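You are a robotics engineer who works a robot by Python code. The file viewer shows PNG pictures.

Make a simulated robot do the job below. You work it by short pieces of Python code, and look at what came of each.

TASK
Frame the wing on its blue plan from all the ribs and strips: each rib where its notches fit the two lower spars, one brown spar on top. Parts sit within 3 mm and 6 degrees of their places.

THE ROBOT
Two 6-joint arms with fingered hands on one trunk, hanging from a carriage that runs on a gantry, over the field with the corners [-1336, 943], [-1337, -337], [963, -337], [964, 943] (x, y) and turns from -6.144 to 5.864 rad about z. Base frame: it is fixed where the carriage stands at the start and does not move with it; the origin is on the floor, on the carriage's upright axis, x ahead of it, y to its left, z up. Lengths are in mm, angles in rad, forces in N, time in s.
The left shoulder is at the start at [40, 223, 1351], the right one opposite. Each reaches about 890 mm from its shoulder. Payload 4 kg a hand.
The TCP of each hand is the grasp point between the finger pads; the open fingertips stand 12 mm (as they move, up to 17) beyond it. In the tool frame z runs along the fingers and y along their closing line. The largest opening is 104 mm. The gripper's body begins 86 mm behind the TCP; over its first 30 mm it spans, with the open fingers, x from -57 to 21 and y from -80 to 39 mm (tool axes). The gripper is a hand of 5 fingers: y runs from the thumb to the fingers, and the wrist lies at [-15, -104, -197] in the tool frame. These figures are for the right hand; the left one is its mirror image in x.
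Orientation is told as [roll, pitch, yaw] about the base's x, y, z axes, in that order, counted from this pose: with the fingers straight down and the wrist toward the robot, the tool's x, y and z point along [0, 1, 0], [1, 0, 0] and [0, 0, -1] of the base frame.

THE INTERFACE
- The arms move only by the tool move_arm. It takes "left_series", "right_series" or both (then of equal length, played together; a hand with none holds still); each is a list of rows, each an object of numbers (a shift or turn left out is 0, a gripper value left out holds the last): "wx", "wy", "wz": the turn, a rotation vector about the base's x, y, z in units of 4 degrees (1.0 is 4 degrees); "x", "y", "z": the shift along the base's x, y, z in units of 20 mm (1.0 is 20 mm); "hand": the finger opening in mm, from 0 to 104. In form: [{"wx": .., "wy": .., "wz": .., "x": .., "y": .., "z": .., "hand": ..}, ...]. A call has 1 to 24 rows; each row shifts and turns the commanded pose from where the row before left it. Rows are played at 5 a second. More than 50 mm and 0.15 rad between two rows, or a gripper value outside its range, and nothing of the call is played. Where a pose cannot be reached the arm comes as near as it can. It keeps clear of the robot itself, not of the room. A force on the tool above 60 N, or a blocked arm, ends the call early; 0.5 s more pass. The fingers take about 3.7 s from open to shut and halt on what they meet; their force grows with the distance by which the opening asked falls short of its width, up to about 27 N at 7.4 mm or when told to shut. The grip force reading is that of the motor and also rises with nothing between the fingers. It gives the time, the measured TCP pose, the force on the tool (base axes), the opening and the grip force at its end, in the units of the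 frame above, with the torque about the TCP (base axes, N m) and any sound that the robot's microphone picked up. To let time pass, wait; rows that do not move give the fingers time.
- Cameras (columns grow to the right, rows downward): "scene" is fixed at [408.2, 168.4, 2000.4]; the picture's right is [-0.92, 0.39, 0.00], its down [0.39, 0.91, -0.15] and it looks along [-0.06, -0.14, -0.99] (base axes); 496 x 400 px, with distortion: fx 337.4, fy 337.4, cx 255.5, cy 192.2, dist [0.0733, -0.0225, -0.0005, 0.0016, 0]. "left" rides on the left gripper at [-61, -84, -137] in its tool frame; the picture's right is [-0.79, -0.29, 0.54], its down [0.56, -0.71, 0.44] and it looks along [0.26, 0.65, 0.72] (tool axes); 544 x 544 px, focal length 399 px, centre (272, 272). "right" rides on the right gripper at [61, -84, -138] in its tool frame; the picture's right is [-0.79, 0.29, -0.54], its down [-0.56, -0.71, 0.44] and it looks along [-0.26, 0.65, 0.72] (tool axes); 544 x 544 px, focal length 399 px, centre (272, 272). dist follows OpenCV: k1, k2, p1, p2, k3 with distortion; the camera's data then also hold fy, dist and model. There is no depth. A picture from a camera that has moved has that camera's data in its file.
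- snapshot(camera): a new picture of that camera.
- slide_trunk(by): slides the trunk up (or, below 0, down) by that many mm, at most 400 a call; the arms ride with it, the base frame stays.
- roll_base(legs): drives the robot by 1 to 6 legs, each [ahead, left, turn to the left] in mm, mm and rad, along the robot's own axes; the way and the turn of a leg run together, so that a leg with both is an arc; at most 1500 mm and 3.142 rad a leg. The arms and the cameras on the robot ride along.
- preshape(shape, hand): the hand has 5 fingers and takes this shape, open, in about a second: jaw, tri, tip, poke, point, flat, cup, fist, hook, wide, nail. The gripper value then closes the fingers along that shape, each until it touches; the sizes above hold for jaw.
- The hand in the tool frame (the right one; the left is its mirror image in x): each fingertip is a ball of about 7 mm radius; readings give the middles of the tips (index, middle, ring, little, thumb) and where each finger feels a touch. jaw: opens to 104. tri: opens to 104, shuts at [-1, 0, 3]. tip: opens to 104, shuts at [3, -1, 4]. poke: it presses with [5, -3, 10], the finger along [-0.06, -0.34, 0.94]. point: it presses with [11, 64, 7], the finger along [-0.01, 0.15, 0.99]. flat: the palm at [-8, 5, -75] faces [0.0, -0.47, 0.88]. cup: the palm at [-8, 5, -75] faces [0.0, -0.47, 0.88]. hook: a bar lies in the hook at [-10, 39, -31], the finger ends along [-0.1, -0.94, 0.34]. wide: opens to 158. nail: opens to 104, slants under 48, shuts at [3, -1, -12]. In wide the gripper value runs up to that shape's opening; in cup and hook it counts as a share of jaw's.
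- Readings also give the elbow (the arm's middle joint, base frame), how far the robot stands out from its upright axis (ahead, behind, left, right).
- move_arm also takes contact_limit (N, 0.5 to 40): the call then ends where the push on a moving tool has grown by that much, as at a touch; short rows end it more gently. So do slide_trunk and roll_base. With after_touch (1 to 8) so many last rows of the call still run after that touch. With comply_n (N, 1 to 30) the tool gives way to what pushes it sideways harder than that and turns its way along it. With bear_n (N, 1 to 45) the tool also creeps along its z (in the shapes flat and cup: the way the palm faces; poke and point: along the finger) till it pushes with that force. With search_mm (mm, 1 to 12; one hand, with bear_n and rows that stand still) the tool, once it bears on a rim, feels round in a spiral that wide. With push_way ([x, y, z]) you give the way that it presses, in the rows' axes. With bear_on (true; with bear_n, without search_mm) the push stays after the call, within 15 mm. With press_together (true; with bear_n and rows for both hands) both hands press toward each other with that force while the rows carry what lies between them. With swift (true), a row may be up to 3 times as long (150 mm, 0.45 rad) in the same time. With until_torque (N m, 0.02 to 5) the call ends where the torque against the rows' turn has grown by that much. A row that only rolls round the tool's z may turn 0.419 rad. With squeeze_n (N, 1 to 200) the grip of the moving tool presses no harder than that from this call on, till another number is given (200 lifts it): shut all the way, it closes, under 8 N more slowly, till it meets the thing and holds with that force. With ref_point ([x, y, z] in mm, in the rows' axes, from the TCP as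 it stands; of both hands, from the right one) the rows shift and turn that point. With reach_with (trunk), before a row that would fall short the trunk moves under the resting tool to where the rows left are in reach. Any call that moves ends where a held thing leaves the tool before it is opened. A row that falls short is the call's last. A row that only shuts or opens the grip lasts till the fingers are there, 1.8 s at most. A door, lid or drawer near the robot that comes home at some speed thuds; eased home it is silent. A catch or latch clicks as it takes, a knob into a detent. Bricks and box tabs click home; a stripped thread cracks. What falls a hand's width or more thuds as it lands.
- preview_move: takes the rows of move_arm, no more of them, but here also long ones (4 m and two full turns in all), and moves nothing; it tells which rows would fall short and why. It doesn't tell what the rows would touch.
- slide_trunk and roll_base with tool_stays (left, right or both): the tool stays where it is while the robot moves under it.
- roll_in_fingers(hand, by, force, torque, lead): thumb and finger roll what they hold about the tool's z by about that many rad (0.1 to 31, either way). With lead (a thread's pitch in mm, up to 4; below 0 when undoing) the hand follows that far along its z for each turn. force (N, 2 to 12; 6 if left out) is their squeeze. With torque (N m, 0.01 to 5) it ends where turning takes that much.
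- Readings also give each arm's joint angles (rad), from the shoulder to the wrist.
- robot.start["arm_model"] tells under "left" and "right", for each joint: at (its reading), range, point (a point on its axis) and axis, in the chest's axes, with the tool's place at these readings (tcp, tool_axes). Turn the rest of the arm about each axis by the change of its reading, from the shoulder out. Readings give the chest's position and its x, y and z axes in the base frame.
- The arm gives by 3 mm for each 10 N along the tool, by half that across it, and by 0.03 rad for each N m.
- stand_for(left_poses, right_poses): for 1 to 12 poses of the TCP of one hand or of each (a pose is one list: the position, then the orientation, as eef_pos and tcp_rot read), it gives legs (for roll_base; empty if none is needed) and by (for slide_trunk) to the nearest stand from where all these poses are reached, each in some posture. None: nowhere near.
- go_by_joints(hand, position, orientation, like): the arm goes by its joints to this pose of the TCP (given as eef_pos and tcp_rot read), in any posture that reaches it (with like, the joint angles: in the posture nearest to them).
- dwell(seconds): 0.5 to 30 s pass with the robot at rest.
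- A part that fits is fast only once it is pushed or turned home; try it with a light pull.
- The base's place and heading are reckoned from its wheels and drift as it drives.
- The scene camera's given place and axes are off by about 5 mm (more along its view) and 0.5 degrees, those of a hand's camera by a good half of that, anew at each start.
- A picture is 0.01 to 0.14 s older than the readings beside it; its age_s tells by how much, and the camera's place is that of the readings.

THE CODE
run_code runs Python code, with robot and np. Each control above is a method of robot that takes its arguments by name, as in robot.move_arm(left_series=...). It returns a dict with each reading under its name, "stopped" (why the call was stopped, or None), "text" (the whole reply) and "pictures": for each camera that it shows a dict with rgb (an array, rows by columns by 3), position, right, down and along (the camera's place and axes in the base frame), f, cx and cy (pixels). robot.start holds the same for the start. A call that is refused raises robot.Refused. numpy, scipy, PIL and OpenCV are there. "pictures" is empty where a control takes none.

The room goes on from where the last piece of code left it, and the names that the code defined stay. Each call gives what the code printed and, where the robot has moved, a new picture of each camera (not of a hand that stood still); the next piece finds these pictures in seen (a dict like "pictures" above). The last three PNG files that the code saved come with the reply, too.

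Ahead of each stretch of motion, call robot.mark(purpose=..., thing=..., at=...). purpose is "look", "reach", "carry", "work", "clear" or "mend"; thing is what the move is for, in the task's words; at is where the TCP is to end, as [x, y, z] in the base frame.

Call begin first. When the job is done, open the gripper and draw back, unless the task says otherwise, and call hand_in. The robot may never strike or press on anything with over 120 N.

Request:
begin()

```text
The code runs in /workdir/runs/start0.
clock: 0.0
left_eef_pos: [429.1, 482.9, 982.6]
left_tcp_rot: [-0.002, 0.0, -0.002]
left_contact_force: [-1.5, -0.2, -0.3]
left_torque: [0.07, -0.05, 0.02]
left_opening: 103.8
left_finger_force: 0.0
left_shape: jaw
left_fingertips: [[-11.0, 58.1, 3.1], [10.1, 58.7, 3.6], [31.5, 59.0, -0.3], [54.1, 54.6, -18.5], [0.8, -59.3, 2.3]]
left_joint angles: [-0.559, 1.641, 0.0, 1.698, -1.819, 0.379, -2.8]
left_elbow: [77.9, 568.8, 1356.2]
right_eef_pos: [487.0, -385.9, 1087.5]
right_tcp_rot: [0.0, -0.001, -0.001]
right_contact_force: [-0.3, -0.2, 1.3]
right_torque: [-0.01, -0.01, 0.02]
right_opening: 103.6
right_finger_force: 0.1
right_shape: jaw
right_fingertips: [[10.7, 58.1, 2.9], [-9.8, 59.5, 3.9], [-30.4, 59.0, 0.3], [-54.4, 54.8, -18.5], [0.6, -59.4, 2.4]]
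right_joint angles: [-0.6, 1.998, 0.0, 2.183, 0.586, -0.553, 1.504]
right_elbow: [147.3, -537.3, 1452.8]
trunk travel left (down, up): [-684.0, 116.0]
robot x, y, heading: [3.4, -0.7, 0.002]
stands out: [563.0, 94.0, 634.0, 616.0]
chest position: [-1.2, 0.8, 1350.2]
chest axes: [[1.0, 0.0, 0.0], [0.0, 1.0, 0.0], [0.0, 0.0, 1.0]]
at 0 s; pictures: scene, right, left
```

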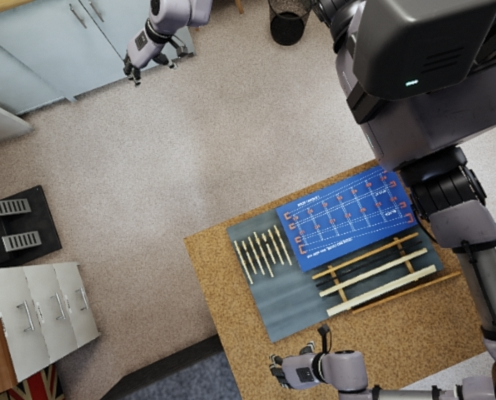

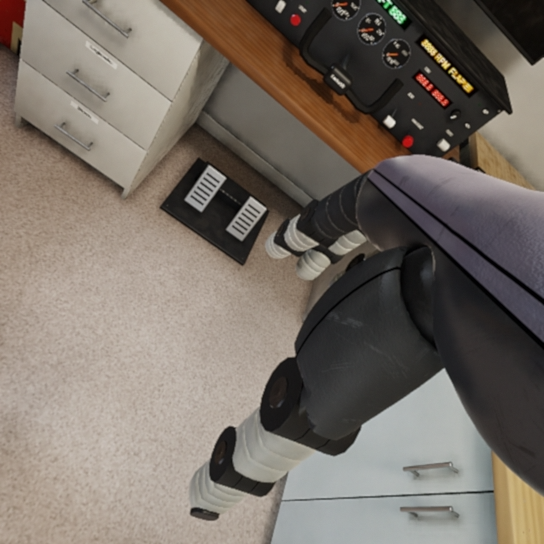

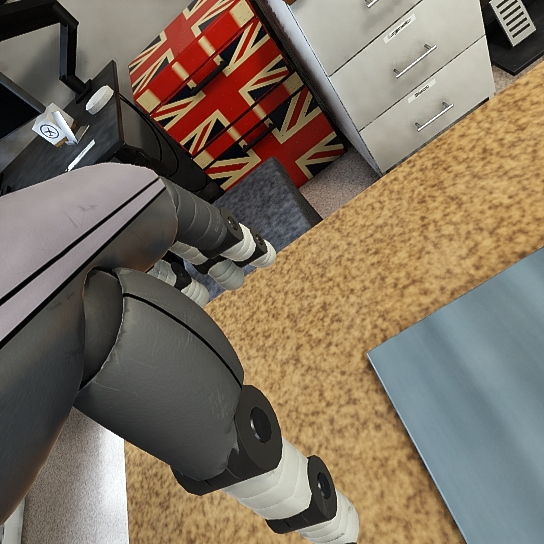

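```python
from PIL import Image
import cv2, json
s=robot.start
print(s.keys())
for k,v in s.items():
    if k not in('pictures','text'): print(k,v)
p=s['pictures']['scene']
print({k:v for k,v in p.items() if k!='rgb'})
im=Image.fromarray(p['rgb'])
im.crop((210,140,480,360)).resize((1350,1100),Image.BICUBIC).save('a.png')
```

```text
dict_keys(['stopped', 'text', 'clock', 'left_eef_pos', 'left_tcp_rot', 'left_contact_force', 'left_torque', 'left_opening', 'left_finger_force', 'left_shape', 'left_fingertips', 'left_joint angles', 'left_elbow', 'right_eef_pos', 'right_tcp_rot', 'right_contact_force', 'right_torque', 'right_opening', 'right_finger_force', 'right_shape', 'right_fingertips', 'right_joint angles', 'right_elbow', 'trunk travel left (down, up)', 'robot x, y, heading', 'stands out', 'chest position', 'chest axes', 'pictures', 'arm_model'])
stopped None
clock 0.0
left_eef_pos [429.1, 482.9, 982.6]
left_tcp_rot [-0.002, 0.0, -0.002]
left_contact_force [-1.5, -0.2, -0.3]
left_torque [0.07, -0.05, 0.02]
left_opening 103.8
left_finger_force 0.0
left_shape jaw
left_fingertips [[-11.0, 58.1, 3.1], [10.1, 58.7, 3.6], [31.5, 59.0, -0.3], [54.1, 54.6, -18.5], [0.8, -59.3, 2.3]]
left_joint angles [-0.559, 1.641, 0.0, 1.698, -1.819, 0.379, -2.8]
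left_elbow [77.9, 568.8, 1356.2]
right_eef_pos [487.0, -385.9, 1087.5]
right_tcp_rot [0.0, -0.001, -0.001]
right_contact_force [-0.3, -0.2, 1.3]
right_torque [-0.01, -0.01, 0.02]
right_opening 103.6
right_finger_force 0.1
right_shape jaw
right_fingertips [[10.7, 58.1, 2.9], [-9.8, 59.5, 3.9], [-30.4, 59.0, 0.3], [-54.4, 54.8, -18.5], [0.6, -59.4, 2.4]]
right_joint angles [-0.6, 1.998, 0.0, 2.183, 0.586, -0.553, 1.504]
right_elbow [147.3, -537.3, 1452.8]
trunk travel left (down, up) [-684.0, 116.0]
robot x, y, heading [3.4, -0.7, 0.002]
stands out [563.0, 94.0, 634.0, 616.0]
chest position [-1.2, 0.8, 1350.2]
chest axes [[1.0, 0.0, 0.0], [0.0, 1.0, 0.0], [0.0, 0.0, 1.0]]
arm_model {'left': {'at': [-0.55763, 1.64131, 0.0, 1.69821, -1.81933, 0.37891, -2.79916], 'range': [[-1.15192, 2.96706], [-0.40143, 2.56563], [0.0, 0.0], [0.03491, 2.51327], [-2.86234, 2.86234], [-2.00713, 2.00713], [-3.00197, 3.00197]], 'point': [[40.0, 152.4, 0.0], [40.0, 223.0, 0.0], [43.8, 326.0, 6.2], [78.5, 566.3, 4.6], [165.6, 583.7, -48.3], [324.5, 498.1, -172.7], [357.5, 498.0, -216.6]], 'axis': [[0.0, -1.0, 0.0], [0.8485, 0.0, -0.5292], [0.0, 0.0, 0.0], [-0.5279, 0.0704, -0.8464], [-0.8369, 0.1268, 0.5325], [0.2702, 0.9417, 0.2004], [-0.6014, 0.0025, 0.7989]], 'slides': [False, False, False, False, False, False, False], 'tcp': [428.8, 482.6, -370.0], 'tool_axes': [[0.0021, 1.0, -0.0016], [1.0, -0.0021, -0.0005], [-0.0005, -0.0016, -1.0]]}, 'right': {'at': [-0.59952, 1.9984, 0.0, 2.18428, 0.58713, -0.55292, 1.50395], 'range': [[-1.15192, 2.96706], [-0.40143, 2.56563], [0.0, 0.0], [0.03491, 2.51327], [-2.86234, 2.86234], [-2.00713, 2.00713], [-3.00197, 3.00197]], 'point': [[40.0, -152.3, 0.0], [40.0, -223.0, 0.0], [64.2, -316.9, 35.4], [145.5, -536.1, 100.7], [219.1, -506.9, 34.3], [382.4, -401.0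, -66.4], [415.5, -401.0, -110.3]], 'axis': [[0.0, -1.0, 0.0], [-0.8256, 0.0, 0.5643], [0.0, 0.0, 0.0], [0.5135, 0.4146, 0.7513], [0.5403, 0.5239, -0.6585], [0.7968, -0.0669, 0.6006], [0.6019, -0.0001, -0.7986]], 'slides': [False, False, False, False, False, False, False], 'tcp': [486.9, -386.1, -263.7], 'tool_axes': [[0.0002, 1.0, 0.0], [1.0, -0.0002, 0.0001], [0.0001, 0.0, -1.0]]}}
{'position': array([ 408.2,  168.4, 2000.4]), 'right': array([-0.9201,  0.3918,  0.    ]), 'down': array([ 0.3873,  0.9096, -0.1503]), 'along': array([-0.0589, -0.1383, -0.9886]), 'f': 337.4, 'cx': 255.5, 'cy': 192.2, 'fy': 337.4, 'dist': array([ 0.0733, -0.0225, -0.0005,  0.0016,  0.    ]), 'model': 'radial', 'age_s': 0.034}
at 0 s; pictures: a.png
```

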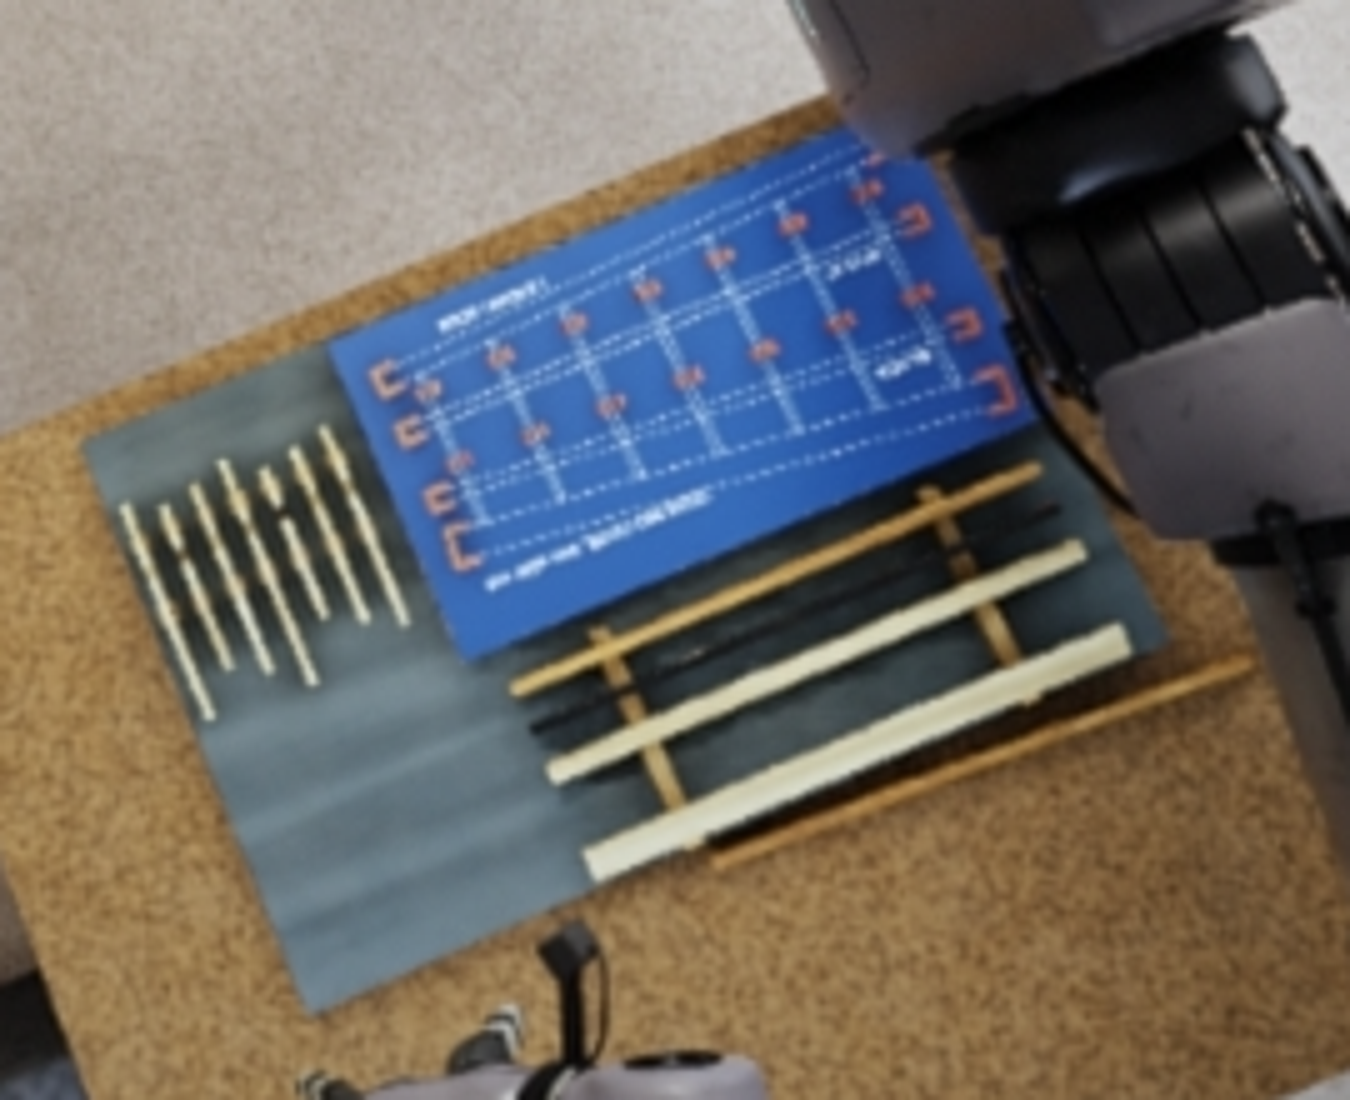

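```python
def ray(p,u,v):
    if 'dist' in p and p.get('dist') is not None:
        K=np.array([[p['f'],0,p['cx']],[0,p.get('fy',p['f']),p['cy']],[0,0,1]])
        x,y=cv2.undistortPoints(np.array([[[u,v]]],float),K,np.array(p['dist'],float))[0,0]
    else:
        x,y=(u-p['cx'])/p['f'],(v-p['cy'])/p['f']
    d=np.array(p['right'])*x+np.array(p['down'])*y+np.array(p['along'])
    return np.array(p['position'],float),d/np.linalg.norm(d)
def onz(p,u,v,z):
    o,d=ray(p,u,v); return o+d*(z-o[2])/d[2]
def proj(p,P):
    P=np.atleast_2d(np.array(P,float))-np.array(p['position'])
    x=P@np.array(p['right']);y=P@np.array(p['down']);z=P@np.array(p['along'])
    x=x/z;y=y/z
    if p.get('dist') is not None:
        k1,k2,p1,p2,k3=p['dist'];r2=x*x+y*y;f=1+k1*r2+k2*r2*r2+k3*r2**3
        x,y=x*f+2*p1*x*y+p2*(r2+2*x*x),y*f+p1*(r2+2*y*y)+2*p2*x*y
    return np.stack([p['f']*x+p['cx'],p.get('fy',p['f'])*y+p['cy']],-1)
def tri(obs):
    A=np.zeros((3,3));b=np.zeros(3)
    R=[ray(*o) for o in obs]
    for o,d in R:
        M=np.eye(3)-np.outer(d,d);A+=M;b+=M@o
    X=np.linalg.solve(A,b)
    return X,[float(np.linalg.norm(np.cross(X-o,d))) for o,d in R]
def avg(cam,n=8):
    L=[robot.snapshot(camera=cam) for i in range(n)]
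    P=[l['pictures'][cam] for l in L]
    q=dict(P[-1]);q['rgb']=np.mean([x['rgb'].astype(float) for x in P],0).round().astype(np.uint8)
    return q
def ortho(p,x0,x1,y0,y1,z,sc=2):
    xs=np.arange(x0,x1,1/sc);ys=np.arange(y1,y0,-1/sc)
    X,Y=np.meshgrid(xs,ys)
    uv=proj(p,np.stack([X.ravel(),Y.ravel(),np.full(X.size,z)],-1)).astype(np.float32)
    return cv2.remap(p['rgb'],uv[:,0].reshape(X.shape),uv[:,1].reshape(X.shape),cv2.INTER_CUBIC)
def orthog(p,x0,x1,y0,y1,z,sc=2,step=50,name='o.png'):
    im=ortho(p,x0,x1,y0,y1,z,sc).copy()
    for x in np.arange(np.ceil(x0/step)*step,x1,step):
        u=int(round((x-x0)*sc));cv2.line(im,(u,0),(u,12),(255,255,0),1);cv2.putText(im,str(int(x)),(u+2,24),0,0.45,(255,255,0),1)
        for y in np.arange(np.ceil(y0/step)*step,y1,step):
            v=int(round((y1-y)*sc));cv2.drawMarker(im,(u,v),(0,255,0),cv2.MARKER_CROSS,5,1)
    for y in np.arange(np.ceil(y0/step)*step,y1,step):
        v=int(round((y1-y)*sc));cv2.line(im,(0,v),(12,v),(255,255,0),1);cv2.putText(im,str(int(y)),(14,v+4),0,0.45,(255,255,0),1)
    Image.fromarray(im).save(name);return im
def crop(p,u0,v0,u1,v1,k=4,name='c.png'):
    im=Image.fromarray(p['rgb']).crop((u0,v0,u1,v1)).resize(((u1-u0)*k,(v1-v0)*k),Image.BICUBIC);im.save(name);return im
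np.set_printoptions(precision=2,suppress=True)
S0=avg('scene',16);L0=avg('left',4)
print(tri([(S0,272.3,342.5),(L0,367,353)]))
crop(S0,210,140,480,360,5,'a.png')
print({k:v for k,v in L0.items() if k!='rgb'})
```

```text
(array([482.14, 480.26, 820.96]), [2.146421709954978, 2.14642170995518])
{'position': array([ 343.7,  421.2, 1117.5]), 'right': array([-0.29, -0.79, -0.54]), 'down': array([-0.7 ,  0.56, -0.44]), 'along': array([ 0.65,  0.25, -0.72]), 'f': 398.7, 'cx': 272.0, 'cy': 272.0, 'age_s': 0.041}
at 0 s; pictures: a.png
```

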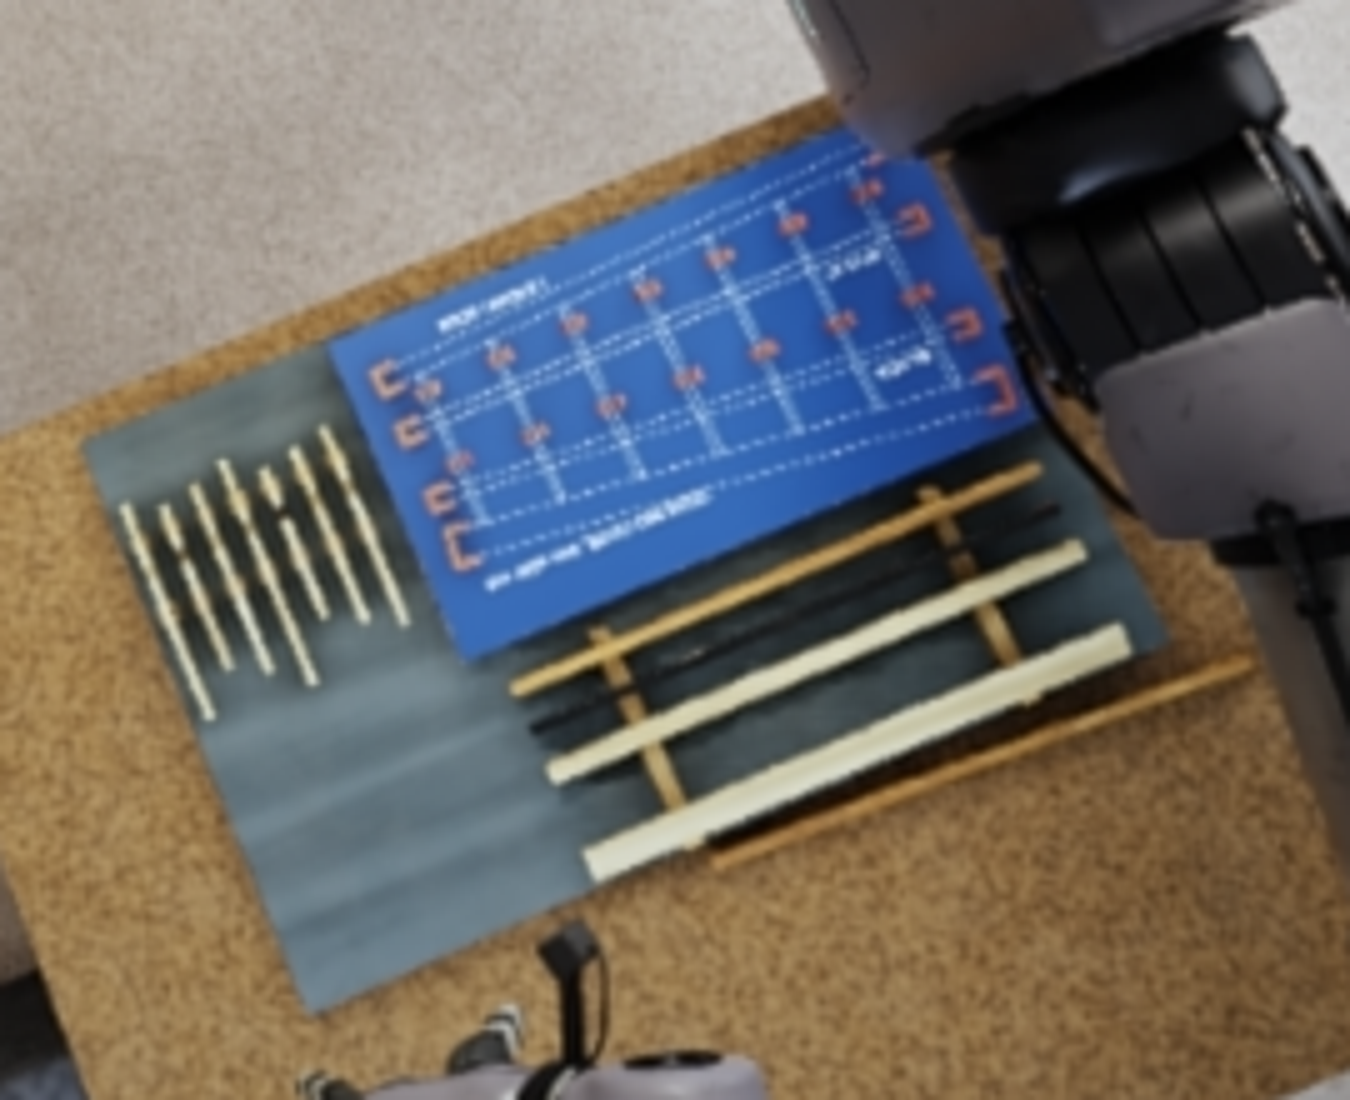

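```python
orthog(S0,-250,600,-50,650,821,1.7,50,'o.png')
print(L0['right'].tolist(),L0['down'].tolist(),L0['along'].tolist())
for uv in [(183,238),(243,398),(375,158),(430,375),(487,352)]: print(uv,onz(S0,*uv,818))
```

```text
[-0.2903, -0.7894, -0.541] [-0.7047, 0.5587, -0.4373] [0.6474, 0.2543, -0.7185]
(183, 238) [631.51  52.17 818.  ]
(243, 398) [634.13 596.06 818.  ]
(375, 158) [-101.92   56.37  818.  ]
(430, 375) [ 58.72 760.59 818.  ]
(487, 352) [-138.46  766.43  818.  ]
at 0 s; pictures: o.png
```

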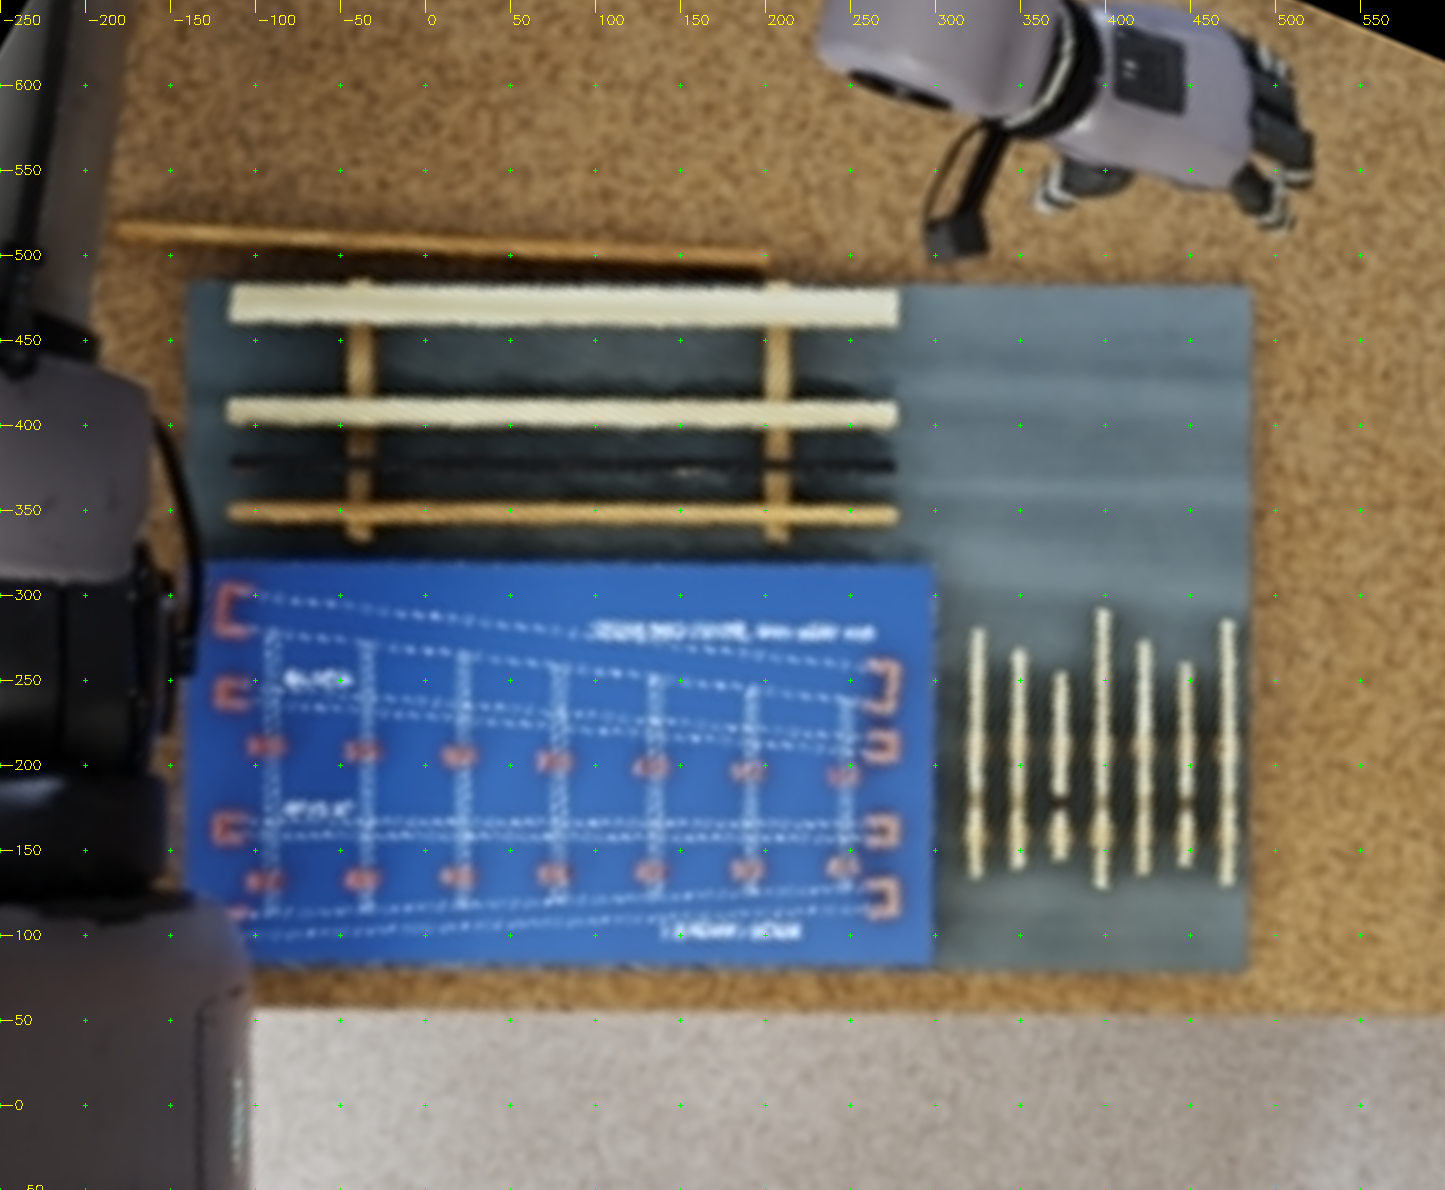

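```python
from scipy.spatial.transform import Rotation as Rot
from scipy.optimize import least_squares
AM=robot.start['arm_model']
R0=np.array([[0,1,0],[1,0,0],[0,0,-1.]]).T
def Rof(rpy): return Rot.from_euler('xyz',rpy).as_matrix()@R0
def rpyof(R): return Rot.from_matrix(R@R0.T).as_euler('xyz')
def fk(h,q,allp=False):
    m=AM[h];R=np.eye(3);t=np.zeros(3);pts=[]
    for i in range(7):
        a=np.array(m['axis'][i]);p=np.array(m['point'][i])
        pts.append(R@p+t)
        if np.linalg.norm(a)<.5: continue
        Ri=Rot.from_rotvec(a/np.linalg.norm(a)*(q[i]-m['at'][i])).as_matrix()
        t=R@(p-Ri@p)+t;R=R@Ri
    P=R@np.array(m['tcp'])+t;RR=R@np.array(m['tool_axes']).T
    return (P,RR,pts) if allp else (P,RR)
IDX=[0,1,3,4,5,6]
def ik(h,P,R,stand,q0=None):
    bx,by,th,cz=stand
    Rb=Rot.from_euler('z',th).as_matrix()
    Pc=Rb.T@(np.array(P,float)-[bx,by,cz]);Rc=Rb.T@R
    rg=np.array(AM[h]['range'])[IDX]
    q0=np.array(AM[h]['at'] if q0 is None else q0,float)
    def f(x):
        q=np.zeros(7);q[IDX]=x;p,r=fk(h,q)
        return np.r_[(p-Pc)/200,Rot.from_matrix(r@Rc.T).as_rotvec()]
    s=least_squares(f,np.clip(q0[IDX],rg[:,0]+1e-4,rg[:,1]-1e-4),bounds=(rg[:,0],rg[:,1]),max_nfev=40)
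    q=np.zeros(7);q[IDX]=s.x
    return q,np.linalg.norm(s.fun),np.minimum(s.x-rg[:,0],rg[:,1]-s.x).min(),np.linalg.svd(s.jac)[1][-1]
def track(h,poses,stand,q0=None,n=6,verbose=True):
    q=np.array(AM[h]['at'] if q0 is None else q0,float)
    bx,by,th,cz=stand;Rb=Rot.from_euler('z',th).as_matrix()
    p,r=fk(h,q);P=Rb@p+[bx,by,cz];R=Rb@r
    for ps in poses:
        P1=np.array(ps[:3],float);R1=Rof(ps[3:]);w=Rot.from_matrix(R1@R.T).as_rotvec();E=0;M=9;S=9
        for k in range(1,n+1):
            q,e,mg,sv=ik(h,P+(P1-P)*k/n,Rot.from_rotvec(w*k/n).as_matrix()@R,stand,q);E=max(E,e);M=min(M,mg);S=min(S,sv)
        P,R=P1,R1
        el=Rb@fk(h,q,True)[2][3]+[bx,by,cz]
        if verbose: print(h,np.array(ps),q,'err %.3f marg %.2f sv %.2f'%(E,M,S),el.round())
    return q
pi=np.pi
for stand in [(80,-200,pi/2,1350),(80,-280,pi/2,1350)]:
    print(stand)
    track('right',[(81,350,850,0,0,pi/2),(81,160,830,0,0,pi/2),(81,470,850,0,0,pi/2),(10,507,825,0,0,pi/2),(325,190,850,0,0,pi-.01),(472,190,850,0,0,pi),(-90,190,850,0,0,pi),(248,190,850,0,0,pi)],stand)
    track('left',[(81,350,850,0,0,pi/2),(81,160,830,0,0,pi/2),(81,470,850,0,0,pi/2),(10,507,825,0,0,pi/2),(325,190,850,0,0,0),(472,190,850,0,0,0),(-90,190,850,0,0,0),(248,190,850,0,0,0)],stand)
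for uv in [(490,140),(490,200),(495,210),(470,135)]: print(uv,onz(S0,*uv,818),onz(S0,*uv,0))
crop(S0,340,90,496,400,4,'a.png')
```

```text
(80, -200, 1.5707963267948966, 1350)
right [ 81.   350.   850.     0.     0.     1.57] [-1.15  2.57  0.    2.12 -0.61 -0.77  3.  ] err 1.361 marg 0.00 sv 0.28 [ 490.  116. 1440.]
right [ 81.   160.   830.     0.     0.     1.57] [-1.15  2.57  0.    2.31 -0.53 -0.68  3.  ] err 1.306 marg 0.00 sv 0.31 [ 490.  116. 1440.]
right [ 81.   470.   850.     0.     0.     1.57] [-1.15  2.57  0.    1.99 -0.64 -0.79  3.  ] err 1.649 marg 0.00 sv 0.31 [ 490.  116. 1440.]
right [ 10.   507.   825.     0.     0.     1.57] [-1.15  2.57  0.    2.   -0.69 -0.83  3.  ] err 2.052 marg 0.00 sv 0.32 [ 490.  116. 1440.]
right [325.   190.   850.     0.     0.     3.13] [-1.15  2.57  0.    1.88 -1.91 -0.41  3.  ] err 1.697 marg 0.00 sv 0.19 [ 490.  116. 1440.]
right [472.   190.   850.     0.     0.     3.14] [-1.15  2.28  0.    1.77 -2.24 -0.31  3.  ] err 0.477 marg 0.00 sv 0.19 [ 564.   57. 1413.]
right [-90.   190.   850.     0.     0.     3.14] [-1.15  2.57  0.    2.34 -1.2  -0.75  2.27] err 1.809 marg 0.00 sv 0.18 [ 490.  116. 1440.]
right [248.   190.   850.     0.     0.     3.14] [-1.15  2.57  0.    1.98 -1.63 -0.46  2.74] err 1.583 marg 0.00 sv 0.18 [ 490.  116. 1440.]
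left [ 81.   350.   850.     0.     0.     1.57] [ 0.26 -0.1   0.    1.36 -2.86  1.04 -3.  ] err 0.485 marg 0.00 sv 0.34 [-110.  -44. 1026.]
left [ 81.   160.   830.     0.     0.     1.57] [-0.29 -0.09  0.    1.91 -2.86  1.08 -3.  ] err 0.537 marg 0.00 sv 0.45 [-111. -230. 1013.]
left [ 81.   470.   850.     0.     0.     1.57] [ 1.01 -0.13  0.    0.03 -2.86  0.47 -3.  ] err 0.521 marg 0.00 sv 0.05 [ -98.  145. 1194.]
left [ 10.   507.   825.     0.     0.     1.57] [ 0.98 -0.05  0.    0.03 -2.86  0.38 -3.  ] err 0.428 marg 0.00 sv 0.05 [-126.  143. 1185.]
left [325 190 850   0   0   0] [ 0.75 -0.4   0.    0.43 -2.86  1.28 -3.  ] err 1.635 marg 0.00 sv 0.04 [  -9.   79. 1140.]
left [472 190 850   0   0   0] [ 0.75 -0.4   0.    0.37 -2.86  1.12 -3.  ] err 1.880 marg 0.00 sv 0.11 [  -9.   79. 1139.]
left [-90 190 850   0   0   0] [-1.15  2.57  0.    1.86 -2.05 -0.57 -3.  ] err 1.693 marg 0.00 sv 0.01 [-330.  116. 1440.]
left [248 190 850   0   0   0] [-1.15  2.57  0.    2.08 -1.7  -0.8  -3.  ] err 1.920 marg 0.00 sv 0.32 [-330.  116. 1440.]
(80, -280, 1.5707963267948966, 1350)
right [ 81.   350.   850.     0.     0.     1.57] [-1.15  2.57  0.    2.03 -0.63 -0.79  3.  ] err 1.545 marg 0.00 sv 0.25 [ 490.   36. 1440.]
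right [ 81.   160.   830.     0.     0.     1.57] [-1.15  2.57  0.    2.23 -0.56 -0.71  3.  ] err 1.476 marg 0.00 sv 0.31 [ 490.   36. 1440.]
right [ 81.   470.   850.     0.     0.     1.57] [-1.15  2.57  0.    1.9  -0.66 -0.8   3.  ] err 1.874 marg 0.00 sv 0.32 [ 490.   36. 1440.]
right [ 10.   507.   825.     0.     0.     1.57] [-1.15  2.57  0.    1.92 -0.7  -0.84  3.  ] err 2.274 marg 0.00 sv 0.32 [ 490.   36. 1440.]
right [325.   190.   850.     0.     0.     3.13] [-1.15  2.57  0.    1.77 -1.87 -0.48  3.  ] err 1.914 marg 0.00 sv 0.21 [ 490.   36. 1440.]
right [472.   190.   850.     0.     0.     3.14] [-1.15  2.42  0.    1.67 -2.11 -0.36  3.  ] err 0.613 marg 0.00 sv 0.20 [ 531.    8. 1427.]
right [-90.   190.   850.     0.     0.     3.14] [-1.15  2.57  0.    2.24 -1.25 -0.81  2.37] err 1.933 marg 0.00 sv 0.21 [ 490.   36. 1440.]
right [248.   190.   850.     0.     0.     3.14] [-1.15  2.57  0.    1.87 -1.65 -0.54  2.81] err 1.712 marg 0.00 sv 0.22 [ 490.   36. 1440.]
left [ 81.   350.   850.     0.     0.     1.57] [ 0.53 -0.1   0.    0.94 -2.86  0.88 -3.  ] err 0.468 marg 0.00 sv 0.36 [-109.  -40. 1070.]
left [ 81.   160.   830.     0.     0.     1.57] [-0.07 -0.1   0.    1.69 -2.86  1.07 -3.  ] err 0.514 marg 0.00 sv 0.40 [-110. -232. 1006.]
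left [ 81.   470.   850.     0.     0.     1.57] [ 1.03 -0.12  0.    0.03 -2.86  0.34 -3.  ] err 0.501 marg 0.00 sv 0.05 [-101.   68. 1199.]
left [ 10.   507.   825.     0.     0.     1.57] [ 0.98 -0.04  0.    0.09 -2.86  0.31 -3.  ] err 0.520 marg 0.00 sv 0.02 [-128.   63. 1184.]
left [325 190 850   0   0   0] [ 0.92 -0.4   0.    0.22 -2.86  1.06 -3.  ] err 1.571 marg 0.00 sv 0.04 [  -9.   30. 1182.]
left [472 190 850   0   0   0] [ 0.85 -0.4   0.    0.31 -2.86  1.   -3.  ] err 1.814 marg 0.00 sv 0.05 [  -9.   17. 1163.]
left [-90 190 850   0   0   0] [-1.15  2.57  0.    1.76 -2.   -0.64 -3.  ] err 1.627 marg 0.00 sv 0.02 [-330.   36. 1440.]
left [248 190 850   0   0   0] [-1.15  2.57  0.    2.   -1.66 -0.85 -3.  ] err 2.022 marg 0.00 sv 0.33 [-330.   36. 1440.]
(490, 140) [-492.37  155.08  818.  ] [-1115.4    145.87     0.  ]
(490, 200) [-390.24  342.66  818.  ] [-942.61  463.22    0.  ]
(495, 210) [-388.45  379.23  818.  ] [-939.58  525.08    0.  ]
(470, 135) [-439.38  111.84  818.  ] [-1025.75    72.71     0.  ]
at 0 s; pictures: a.png
```

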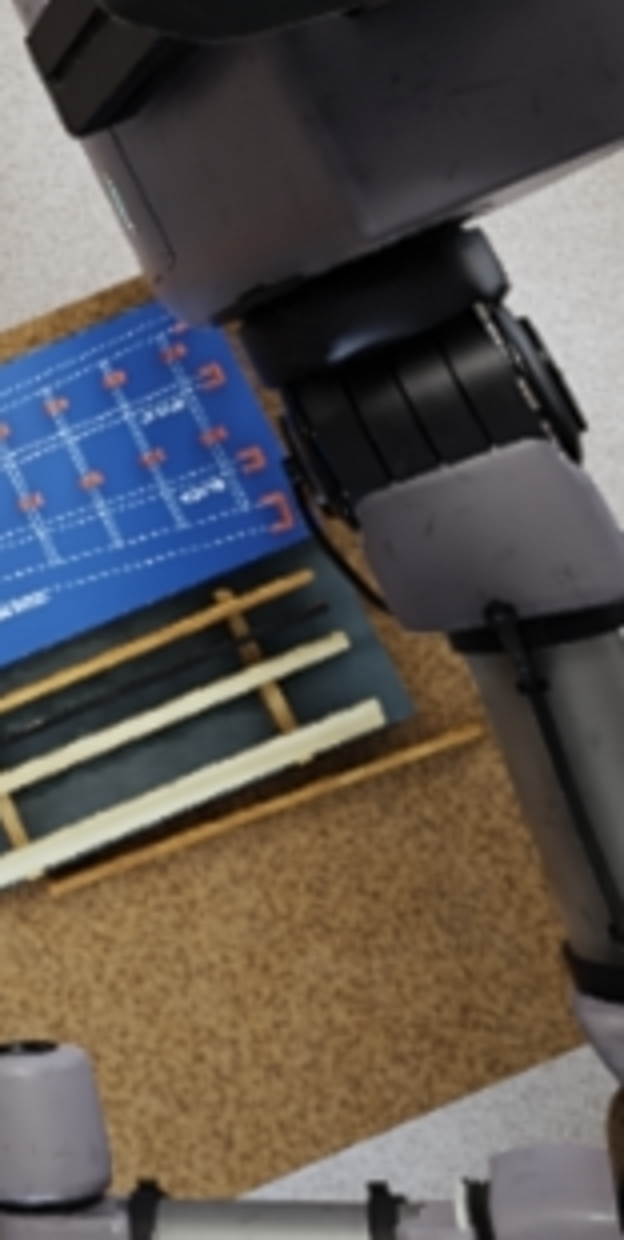

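```python
import time
def rodr(a,t):
    K=np.array([[0,-a[2],a[1]],[a[2],0,-a[0]],[-a[1],a[0],0]]);return np.eye(3)+np.sin(t)*K+(1-np.cos(t))*K@K
MM={h:(np.array([np.array(a)/max(np.linalg.norm(a),1e-9) for a in AM[h]['axis']]),np.array(AM[h]['point']),np.array(AM[h]['at']),np.array(AM[h]['tcp']),np.array(AM[h]['tool_axes']).T,np.array(AM[h]['range'])) for h in AM}
def fkj(h,q):
    A,Pp,at,tcp,ta,rg=MM[h];R=np.eye(3);t=np.zeros(3);ax=[];pt=[]
    for i in IDX:
        ax.append(R@A[i]);pt.append(R@Pp[i]+t)
        Ri=rodr(A[i],q[i]-at[i]);t=R@(Pp[i]-Ri@Pp[i])+t;R=R@Ri
    P=R@tcp+t;ax=np.array(ax);pt=np.array(pt)
    return P,R@ta,np.vstack([np.cross(ax,P-pt).T/200,ax.T]),pt
def ik(h,P,R,stand,q0=None,it=30):
    bx,by,th,cz=stand;Rb=rodr([0,0,1],th)
    Pc=Rb.T@(np.array(P,float)-[bx,by,cz]);Rc=Rb.T@R;rg=MM[h][5]
    q=np.array(AM[h]['at'] if q0 is None else q0,float)
    for k in range(it):
        p,r,J,_=fkj(h,q);e=np.r_[(Pc-p)/200,cv2.Rodrigues(Rc@r.T)[0].ravel()]
        if np.linalg.norm(e)<1e-3:break
        d=np.linalg.solve(J.T@J+0.002*np.eye(6),J.T@e);d*=min(1,0.5/np.abs(d).max())
        q[IDX]+=d;q=np.clip(q,rg[:,0],rg[:,1])
    return q,np.linalg.norm(e),np.minimum(q-rg[:,0],rg[:,1]-q)[IDX].min(),np.linalg.svd(J)[1][-1]
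def allik(h,ps,stand,n=40):
    rs=np.random.RandomState(0);rg=MM[h][5];out=[]
    for i in range(n):
        q,e,m,s=ik(h,ps[:3],Rof(ps[3:]),stand,rs.uniform(rg[:,0],rg[:,1]))
        if e<2e-3 and not any(np.abs(q-o[0]).max()<.05 for o in out): out.append((q,m,s))
    return sorted(out,key=lambda o:(o[0][1]>1,o[0][5]>0))
t0=time.time()
for h,stand,PS in [('right',(50,-200,pi/2,1350),[(81,160,830,0,0,pi/2),(81,470,850,0,0,pi/2),(472,190,850,0,0,pi),(248,190,850,0,0,pi),(-90,190,850,0,0,pi)]),
                ('left',(250,-200,pi/2,1350),[(81,160,830,0,0,pi/2),(81,470,850,0,0,pi/2),(472,190,850,0,0,0),(248,190,850,0,0,0),(-90,190,850,0,0,0)]),
                ('left',(-300,-200,0,1350),[(81,160,830,0,0,pi/2),(81,470,850,0,0,pi/2),(81,160,830,0,0,-pi/2),(81,470,850,0,0,-pi/2),(472,190,850,0,0,0),(248,190,850,0,0,0),(-90,190,850,0,0,0)])]:
    print(h,stand)
    for ps in PS:
        print(' ',np.array(ps))
        for q,m,s in allik(h,ps,stand): print('     ',q,'%.2f %.2f'%(m,s))
print(time.time()-t0)
```

```text
right (50, -200, 1.5707963267948966, 1350)
  [ 81.   160.   830.     0.     0.     1.57]
  [ 81.   470.   850.     0.     0.     1.57]
      [ 0.69 -0.39  0.    0.63 -0.59 -0.76  0.46] 0.01 0.26
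  [472.   190.   850.     0.     0.     3.14]
      [ 0.1   0.7   0.    1.51  1.35 -1.64 -1.57] 0.37 0.38
      [ 0.15  0.74  0.    1.07 -1.79  1.59  1.17] 0.42 0.38
  [248.   190.   850.     0.     0.     3.14]
      [ 0.06  0.11  0.    1.85  0.78 -1.82 -1.34] 0.19 0.44
      [ 0.08  0.34  0.    1.52 -2.16  1.61  1.58] 0.40 0.57
  [-90.   190.   850.     0.     0.     3.14]
left (250, -200, 1.5707963267948966, 1350)
  [ 81.   160.   830.     0.     0.     1.57]
  [ 81.   470.   850.     0.     0.     1.57]
      [ 0.59 -0.18  0.    0.93 -0.24 -0.88  0.14] 0.22 0.40
  [472 190 850   0   0   0]
  [248 190 850   0   0   0]
      [ 0.08 -0.18  0.    1.57 -2.67  1.63  1.62] 0.19 0.53
  [-90 190 850   0   0   0]
      [ 0.05  0.54  0.    1.71  1.2  -1.66 -1.41] 0.34 0.44
      [ 0.09  0.63  0.    1.29 -1.87  1.56  1.36] 0.44 0.45
left (-300, -200, 0, 1350)
  [ 81.   160.   830.     0.     0.     1.57]
      [-0.04 -0.05  0.    1.65 -0.7  -1.61  1.54] 0.35 0.54
      [-0.05  0.3   0.    1.87  2.78  1.81 -1.65] 0.08 0.41
  [ 81.   470.   850.     0.     0.     1.57]
      [ 0.02  0.7   0.    1.31  0.06 -1.32  1.54] 0.68 0.41
      [ 0.03  0.96  0.    1.22 -2.81  1.26 -1.7 ] 0.05 0.41
  [ 81.   160.   830.     0.     0.    -1.57]
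      [ 0.04  0.57  0.    1.64  1.22 -1.62 -1.49] 0.39 0.43
      [ 0.08  0.65  0.    1.21 -1.85  1.53  1.27] 0.47 0.44
  [ 81.   470.   850.     0.     0.    -1.57]
  [472 190 850   0   0   0]
  [248 190 850   0   0   0]
      [ 0.2   0.31  0.    1.5   0.32 -1.06 -0.02] 0.71 0.48
      [ 0.21  0.56  0.    1.3  -2.48  0.91  2.96] 0.04 0.36
  [-90 190 850   0   0   0]
      [-1.09  0.84  0.    2.13 -0.27 -0.47  1.07] 0.06 0.11
      [-1.12  1.49  0.    2.25  2.84  0.69 -1.41] 0.02 0.13
2.550358533859253
at 0 s; pictures: none, as the robot has not moved
```

```python
seeds=[np.array(x,float) for x in ([0.1,0.5,0,1.5,0.3,-1.1,0],[0.1,0.7,0,1.5,1.2,-1.6,-1.5],[0,0.7,0,1.3,0,-1.3,1.5])]
def score(h,PS,stand):
    worst=9
    for ps in PS:
        best=-1;R=Rof(ps[3:])
        # quick reach test
        bx,by,th,cz=stand;sg=1 if h=='left' else -1
        w=np.array(ps[:3])+R@[15*sg,-104,-197];sh=rodr([0,0,1],th)@[40,223*sg,0]+[bx,by,cz]
        if np.linalg.norm(w-sh)>660: return -1
    for ps in PS:
        best=-1;R=Rof(ps[3:])
        for s0 in seeds:
            q,e,m,s=ik(h,ps[:3],R,stand,s0,15)
            if e<3e-3 and q[5]<0: best=min(m,s);break
        worst=min(worst,best)
        if worst<0.05:return worst
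    return worst
ribP=lambda y:[(472,190,850,0,0,y),(-90,190,850,0,0,y),(-90,190,920,0,0,y),(472,190,920,0,0,y),(200,190,920,0,0,y)]
strP=lambda y:[(81,110,830,0,0,y),(10,507,825,0,0,y),(81,470,850,0,0,y),(81,110,920,0,0,y),(10,507,920,0,0,y)]
t0=time.time();res=[]
for th in np.radians([0,30,60,90,120,150,-30,-60]):
  for bx in range(-500,701,100):
    for by in range(-330,900,100):
      for cz in (1330,):
        st=(bx,by,th,cz);r={}
        for h in('left','right'):
            for y in (0,pi):
                if np.cos(y-th)>-0.3: r[h,'rib',round(y,1)]=score(h,ribP(y),st)
        if max(r.values())<0.1: continue
        for h in('left','right'):
            for y in (pi/2,-pi/2):
                if np.cos(y-th)>-0.3: r[h,'str',round(y,1)]=score(h,strP(y),st)
        a=max(v for k,v in r.items() if k[1]=='rib');b=max(v for k,v in r.items() if k[1]=='str')
        res.append((min(a,b),st,{k:round(v,2) for k,v in r.items() if v>0.05}))
res.sort(key=lambda x:-x[0])
for r in res[:30]:print(round(r[0],2),np.array(r[1]),{k:float(v) for k,v in r[2].items()})
print(time.time()-t0)
```

```text
-1 [ 200.    770.     -1.05 1330.  ] {('right', 'rib', 0): 0.11}
5.2810914516448975
at 0 s; pictures: none, as the robot has not moved
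```

```python
# reach maps of the right arm in the chest frame
import itertools
def rmap(h,yaw,dz,flip,xs,ys):
    R=Rof([0,0,yaw]);M=np.full((len(xs),len(ys)),-1.)
    sd=seeds+[np.array([-0.6,2.0,0,2.18,0.586,-0.553,1.5])] if not flip else [np.array(x,float) for x in ([0.1,0.5,0,1.3,-2,1.6,1.4],[0,0.7,0,1.3,-2.6,1.2,-1.7],[-0.05,0.3,0,1.8,2.6,1.8,-1.6])]
    sg=1 if h=='left' else -1
    for i,x in enumerate(xs):
        for j,y in enumerate(ys):
            P=np.array([x,y,-dz])
            if np.linalg.norm(P+R@[15*sg,-104,-197]-[40,223*sg,0])>680: continue
            for s0 in sd:
                q,e,m,s=ik(h,P,R,(0,0,0,0),s0,20)
                if e<3e-3 and (q[5]>0)==flip: M[i,j]=min(m,s);break
    return M
xs=np.arange(800,-101,-50);ys=np.arange(300,-851,-50)
t0=time.time()
for dz in (300,400,500,600):
    Ms=[rmap('right',np.radians(y),dz,False,xs,ys) for y in (-45,0,45,90)]+[rmap('right',np.radians(90),dz,True,xs,ys)]
    print('dz',dz,' yaw -45,0,45,90,90flip; cols y=300..-850')
    for i,x in enumerate(xs):
        print('%4d '%x+' | '.join(''.join('.' if v<0 else str(min(9,int(v*10))) for v in M[i]) for M in Ms))
print(time.time()-t0)
```

```text
cols y=300..-850
 800 ........................ | ........................ | ........................ | ........................ | ........................
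 750 ........................ | ........122221.......... | ........................ | ........................ | ........................
 700 ........001233321....... | .......0012344320....... | .....001233210.......... | ........................ | ........................
 650 .........0123444432..... | ........0123455432...... | ......0123444320........ | .......0110............. | ........................
 600 ..........0134555432.... | .........0234555432..... | .......0124444332....... | .....001221111.......... | ....1223333221..........
 550 ..........012455544320.. | .........01344444332.... | ........1234444332...... | ......0110000111........ | ...0012322222220........
 500 ...........02444444332.. | ..........13444333322... | ........02334443322..... | .......0000000100....... | ....0122222222211.......
 450 ...........024433332221. | ..........033332222221.. | .........13333322221.... | ...........0111110...... | .....0111122222211......
 400 ............1332210.0120 | ...........22220....11.. | .........122221111110... | ...........12333210..... | .....01111223333211.....
 350 ............1221......01 | ...........001.......00. | .........01110.....11... | ..........0222222220.... | ......00112333222210....
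 300 ............011........0 | .............0........1. | .........0..0.......1... | ..........01110..011.... | ......00123322100111....
 250 ............000......... | ........................ | .....................0.. | ...........0.......10... | .......013321......10...
 200 ........................ | ........................ | .....................0.. | ....................1... | .......01221............
 150 ........................ | ........................ | ........................ | ....................0... | .......0011.........0...
 100 ........................ | ........................ | ........................ | .....................0.. | .........00.............
  50 ........................ | ........................ | ........................ | .....................0.. | ........................
   0 ........................ | ........................ | ........................ | .....................0.. | ........................
 -50 ........................ | ........................ | ........................ | ........................ | ........................
-100 ........................ | ........................ | ........................ | ........................ | ........................
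dz 500  yaw -45,0,45,90,90flip; cols y=300..-850
 800 ........................ | ........................ | ........................ | ........................ | ........................
 750 ........................ | ........................ | ........................ | ........................ | ........................
 700 ..........0110.......... | .......01223220......... | ........................ | ........................ | ........................
 650 ........001233332....... | .......0012344321....... | .....001233321.......... | ........................ | ........................
 600 .........0123444432..... | ........0123444432...... | ......0123444321........ | ......011110............ | .......0110.............
 550 ..........0134454442.... | .........0234444432..... | .......0124544331....... | .....001233321.......... | ....1223333321..........
 500 ..........01245554432... | .........01344444332.... | ........1244444332...... | ......0122222221........ | ...0012344443320........
 450 ...........12444444332.. | ..........13444433221... | ........02444443321..... | .......0212222221....... | ....0123333333321.......
 400 ...........024444443321. | ..........13444432222... | ........024443333220.... | .......01112233321...... | .....0133334443321......
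 350 ...........024443332221. | ..........023333211111.. | .........13333322221.... | ........11123333321..... | .....01333444433320.....
 300 ............244332111110 | ..........0223210..011.. | .........122322111210... | ........01233332222..... | ......1334444333321.....
 250 ............133320...011 | ...........1221......1.. | .........111220...111... | ........012232222221.... | ......12444433222220....
 200 ............1221......00 | ...........111.......0.. | .........00110.....11... | .........11221000111.... | ......02444332111111....
 150 ............110........0 | ...........10.........0. | .........0000.......1... | .........1011.....110... | ......02333321...0.1....
 100 ............0..........0 | ........................ | .........00.........1... | .........000.......10... | ......0233220.....01....
  50 ........................ | ........................ | ....................0... | .........00........11... | .......11110.......1....
   0 ........................ | ........................ | ....................0... | ....................1... | ........0..........0....
 -50 ........................ | ........................ | ....................0... | ....................0... | ........................
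-100 ........................ | ........................ | ........................ | ........................ | ........................
dz 600  yaw -45,0,45,90,90flip; cols y=300..-850
 800 ........................ | ........................ | ........................ | ........................ | ........................
 750 ........................ | ........................ | ........................ | ........................ | ........................
 700 ........................ | ........................ | ........................ | ........................ | ........................
 650 ........................ | ........01121........... | ........................ | ........................ | ........................
 600 ........01122221........ | .......011233321........ | ......0123221........... | ........................ | ........................
 550 ........0012333332...... | ........0123333320...... | ......012344321......... | ........00.............. | ........................
 500 .........01233433330.... | ........01234433320..... | .......013444332........ | .....011233220.......... | .....12233221...........
 450 .........00134444332.... | .........0234433322..... | .......0124444332....... | ......012344331......... | ...011234443321.........
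 400 ..........01244443322... | .........01344332221.... | ........1244443332...... | ......0123444432........ | ...0012344444321........
 350 ..........012344333221.. | .........013443322110... | ........02444333321..... | .......0234444332....... | ....0123455444321.......
 300 ...........12333333221.. | ..........13443221111... | ........02443332222..... | .......01344444321...... | .....0234555444321......
 250 ...........123333322110. | ..........13433211011... | ........024333222220.... | ........13444443320..... | .....0134444444332......
 200 ...........123332211110. | ..........13332110012... | ........024332211221.... | ........13444433321..... | .....01344444443320.....
 150 ...........122222110.00. | ..........12221....02... | ........023322111221.... | ........13333333322..... | .....01344444443321.....
 100 ..........011111100...0. | ..........1110......0... | ........021111011221.... | ........03333323322..... | ......1344333333321.....
  50 ..........000000..0...1. | ..........000........... | ........00000..00121.... | ........022211112220.... | ......1222222222221.....
   0 ........................ | ........................ | .................011.... | ........011000001220.... | ......1111111001121.....
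 -50 ........................ | ........................ | ..................1..... | ........000.....012..... | ......0000000..0021.....
-100 ........................ | ........................ | .................01..... | .................01..... | ................011.....
48.17304563522339
at 0 s; pictures: none, as the robot has not moved
```

```python
def score2(h,PS,stand,sd,flip):
    bx,by,th,cz=stand;sg=1 if h=='left' else -1
    sh=rodr([0,0,1],th)@[40,223*sg,0]+[bx,by,cz];Rs=[Rof(ps[3:]) for ps in PS]
    for ps,R in zip(PS,Rs):
        if np.linalg.norm(np.array(ps[:3])+R@[15*sg,-104,-197]-sh)>690: return -1
    worst=9
    for ps,R in zip(PS,Rs):
        best=-1
        for s0 in sd:
            q,e,m,s=ik(h,ps[:3],R,stand,np.array(s0,float),18)
            if e<3e-3 and (q[5]>0)==flip: best=min(m,s);break
        worst=min(worst,best)
        if worst<0.05:return worst
    return worst
t0=time.time();res=[]
for h,yr,ths,bxs in [('left',0,(60,75,90,100,110,120),range(-100,751,50)),('right',pi,(60,70,80,90,105,120),range(-400,451,50))]:
 for flip,sd in [(True,[[0.1,0.5,0,1.3,-2,1.4,1.6]]),(False,[[0.1,0.5,0,1.5,0.7,-1.3,-0.7]])]:
  for th in np.radians(ths):
   for bx in bxs:
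    for by in range(-300,51,50):
      for cz in (1350,1400,1450):
        st=(bx,by,th,cz)
        a=score2(h,ribP(yr),st,sd,flip)
        if a<0.1: continue
        b=score2(h,strP(pi/2),st,sd,flip)
        b2=score2(h,strP(pi/2),st,seeds[:1],False)
        res.append((a,b,b2,h,flip,st))
print(time.time()-t0)
for key in (lambda x:-min(x[0],x[1]),lambda x:-min(x[0],x[2]),lambda x:-x[0],lambda x:-x[0]+9*x[4]):
    for r in sorted(res,key=key)[:8]:print(np.array(r[:3]),r[3],r[4],np.array(r[5]))
    print()
```

```text
14.861211776733398
[0.1  0.13 0.13] right False [ -50.   -200.      2.09 1450.  ]
[ 0.11 -1.   -1.  ] left True [ 150.   -300.      1.05 1400.  ]
[ 0.13 -1.   -1.  ] left True [ 200.   -300.      1.05 1400.  ]
[ 0.21 -1.   -1.  ] left True [ 200.   -300.      1.05 1450.  ]
[ 0.13 -1.   -1.  ] left True [ 200.   -250.      1.05 1450.  ]
[ 0.26 -1.   -1.  ] left True [ 250.   -300.      1.05 1450.  ]
[ 0.2 -1.  -1. ] left True [ 250.   -250.      1.05 1450.  ]
[ 0.21 -1.   -1.  ] left True [ 300.   -300.      1.05 1450.  ]

[ 0.2 -1.   0.1] left True [ 400.   -150.      1.31 1450.  ]
[0.1  0.13 0.13] right False [ -50.   -200.      2.09 1450.  ]
[ 0.18 -1.    0.06] left True [ 400.   -200.      1.31 1400.  ]
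[ 0.11 -1.    0.05] left True [ 450.    -50.      1.31 1450.  ]
[ 0.15 -1.    0.04] right True [-100.    -50.      1.83 1450.  ]
[ 0.13 -1.    0.04] right True [-100.     50.      1.57 1450.  ]
[ 0.17 -1.    0.04] right True [ -50.   -250.      1.83 1350.  ]
[ 0.18 -1.    0.03] right True [ -50.   -200.      1.83 1400.  ]

[ 0.26 -1.   -1.  ] left True [ 250.   -300.      1.05 1450.  ]
[ 0.25 -1.   -1.  ] right True [ 150.   -300.      2.09 1450.  ]
[ 0.24 -1.   -1.  ] right True [ 100.   -300.      2.09 1450.  ]
[ 0.22 -1.   -1.  ] right True [   0.   -250.      1.83 1400.  ]
[ 0.21 -1.   -1.  ] left True [ 300.   -300.      1.05 1450.  ]
[ 0.21 -1.   -1.  ] right True [   0.   -200.      1.83 1450.  ]
[ 0.21 -1.   -1.  ] left True [ 200.   -300.      1.05 1450.  ]
[ 0.2 -1.  -1. ] left True [ 350.   -300.      1.31 1350.  ]

[ 0.2 -1.  -1. ] left False [ 300.   -300.      1.05 1450.  ]
[ 0.19 -1.   -1.  ] right False [  50.   -300.      2.09 1450.  ]
[ 0.17 -1.   -1.  ] left False [ 350.   -250.      1.05 1450.  ]
[ 0.17 -1.   -1.  ] right False [   0.   -250.      2.09 1450.  ]
[ 0.17 -1.   -1.  ] right False [ 100.   -300.      2.09 1450.  ]
[ 0.16 -1.   -1.  ] right False [  50.   -250.      2.09 1450.  ]
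[ 0.15 -1.   -1.  ] left False [ 350.   -300.      1.05 1450.  ]
[ 0.13 -1.   -1.  ] right False [   0.   -300.      2.09 1400.  ]
at 0 s; pictures: none, as the robot has not moved
```

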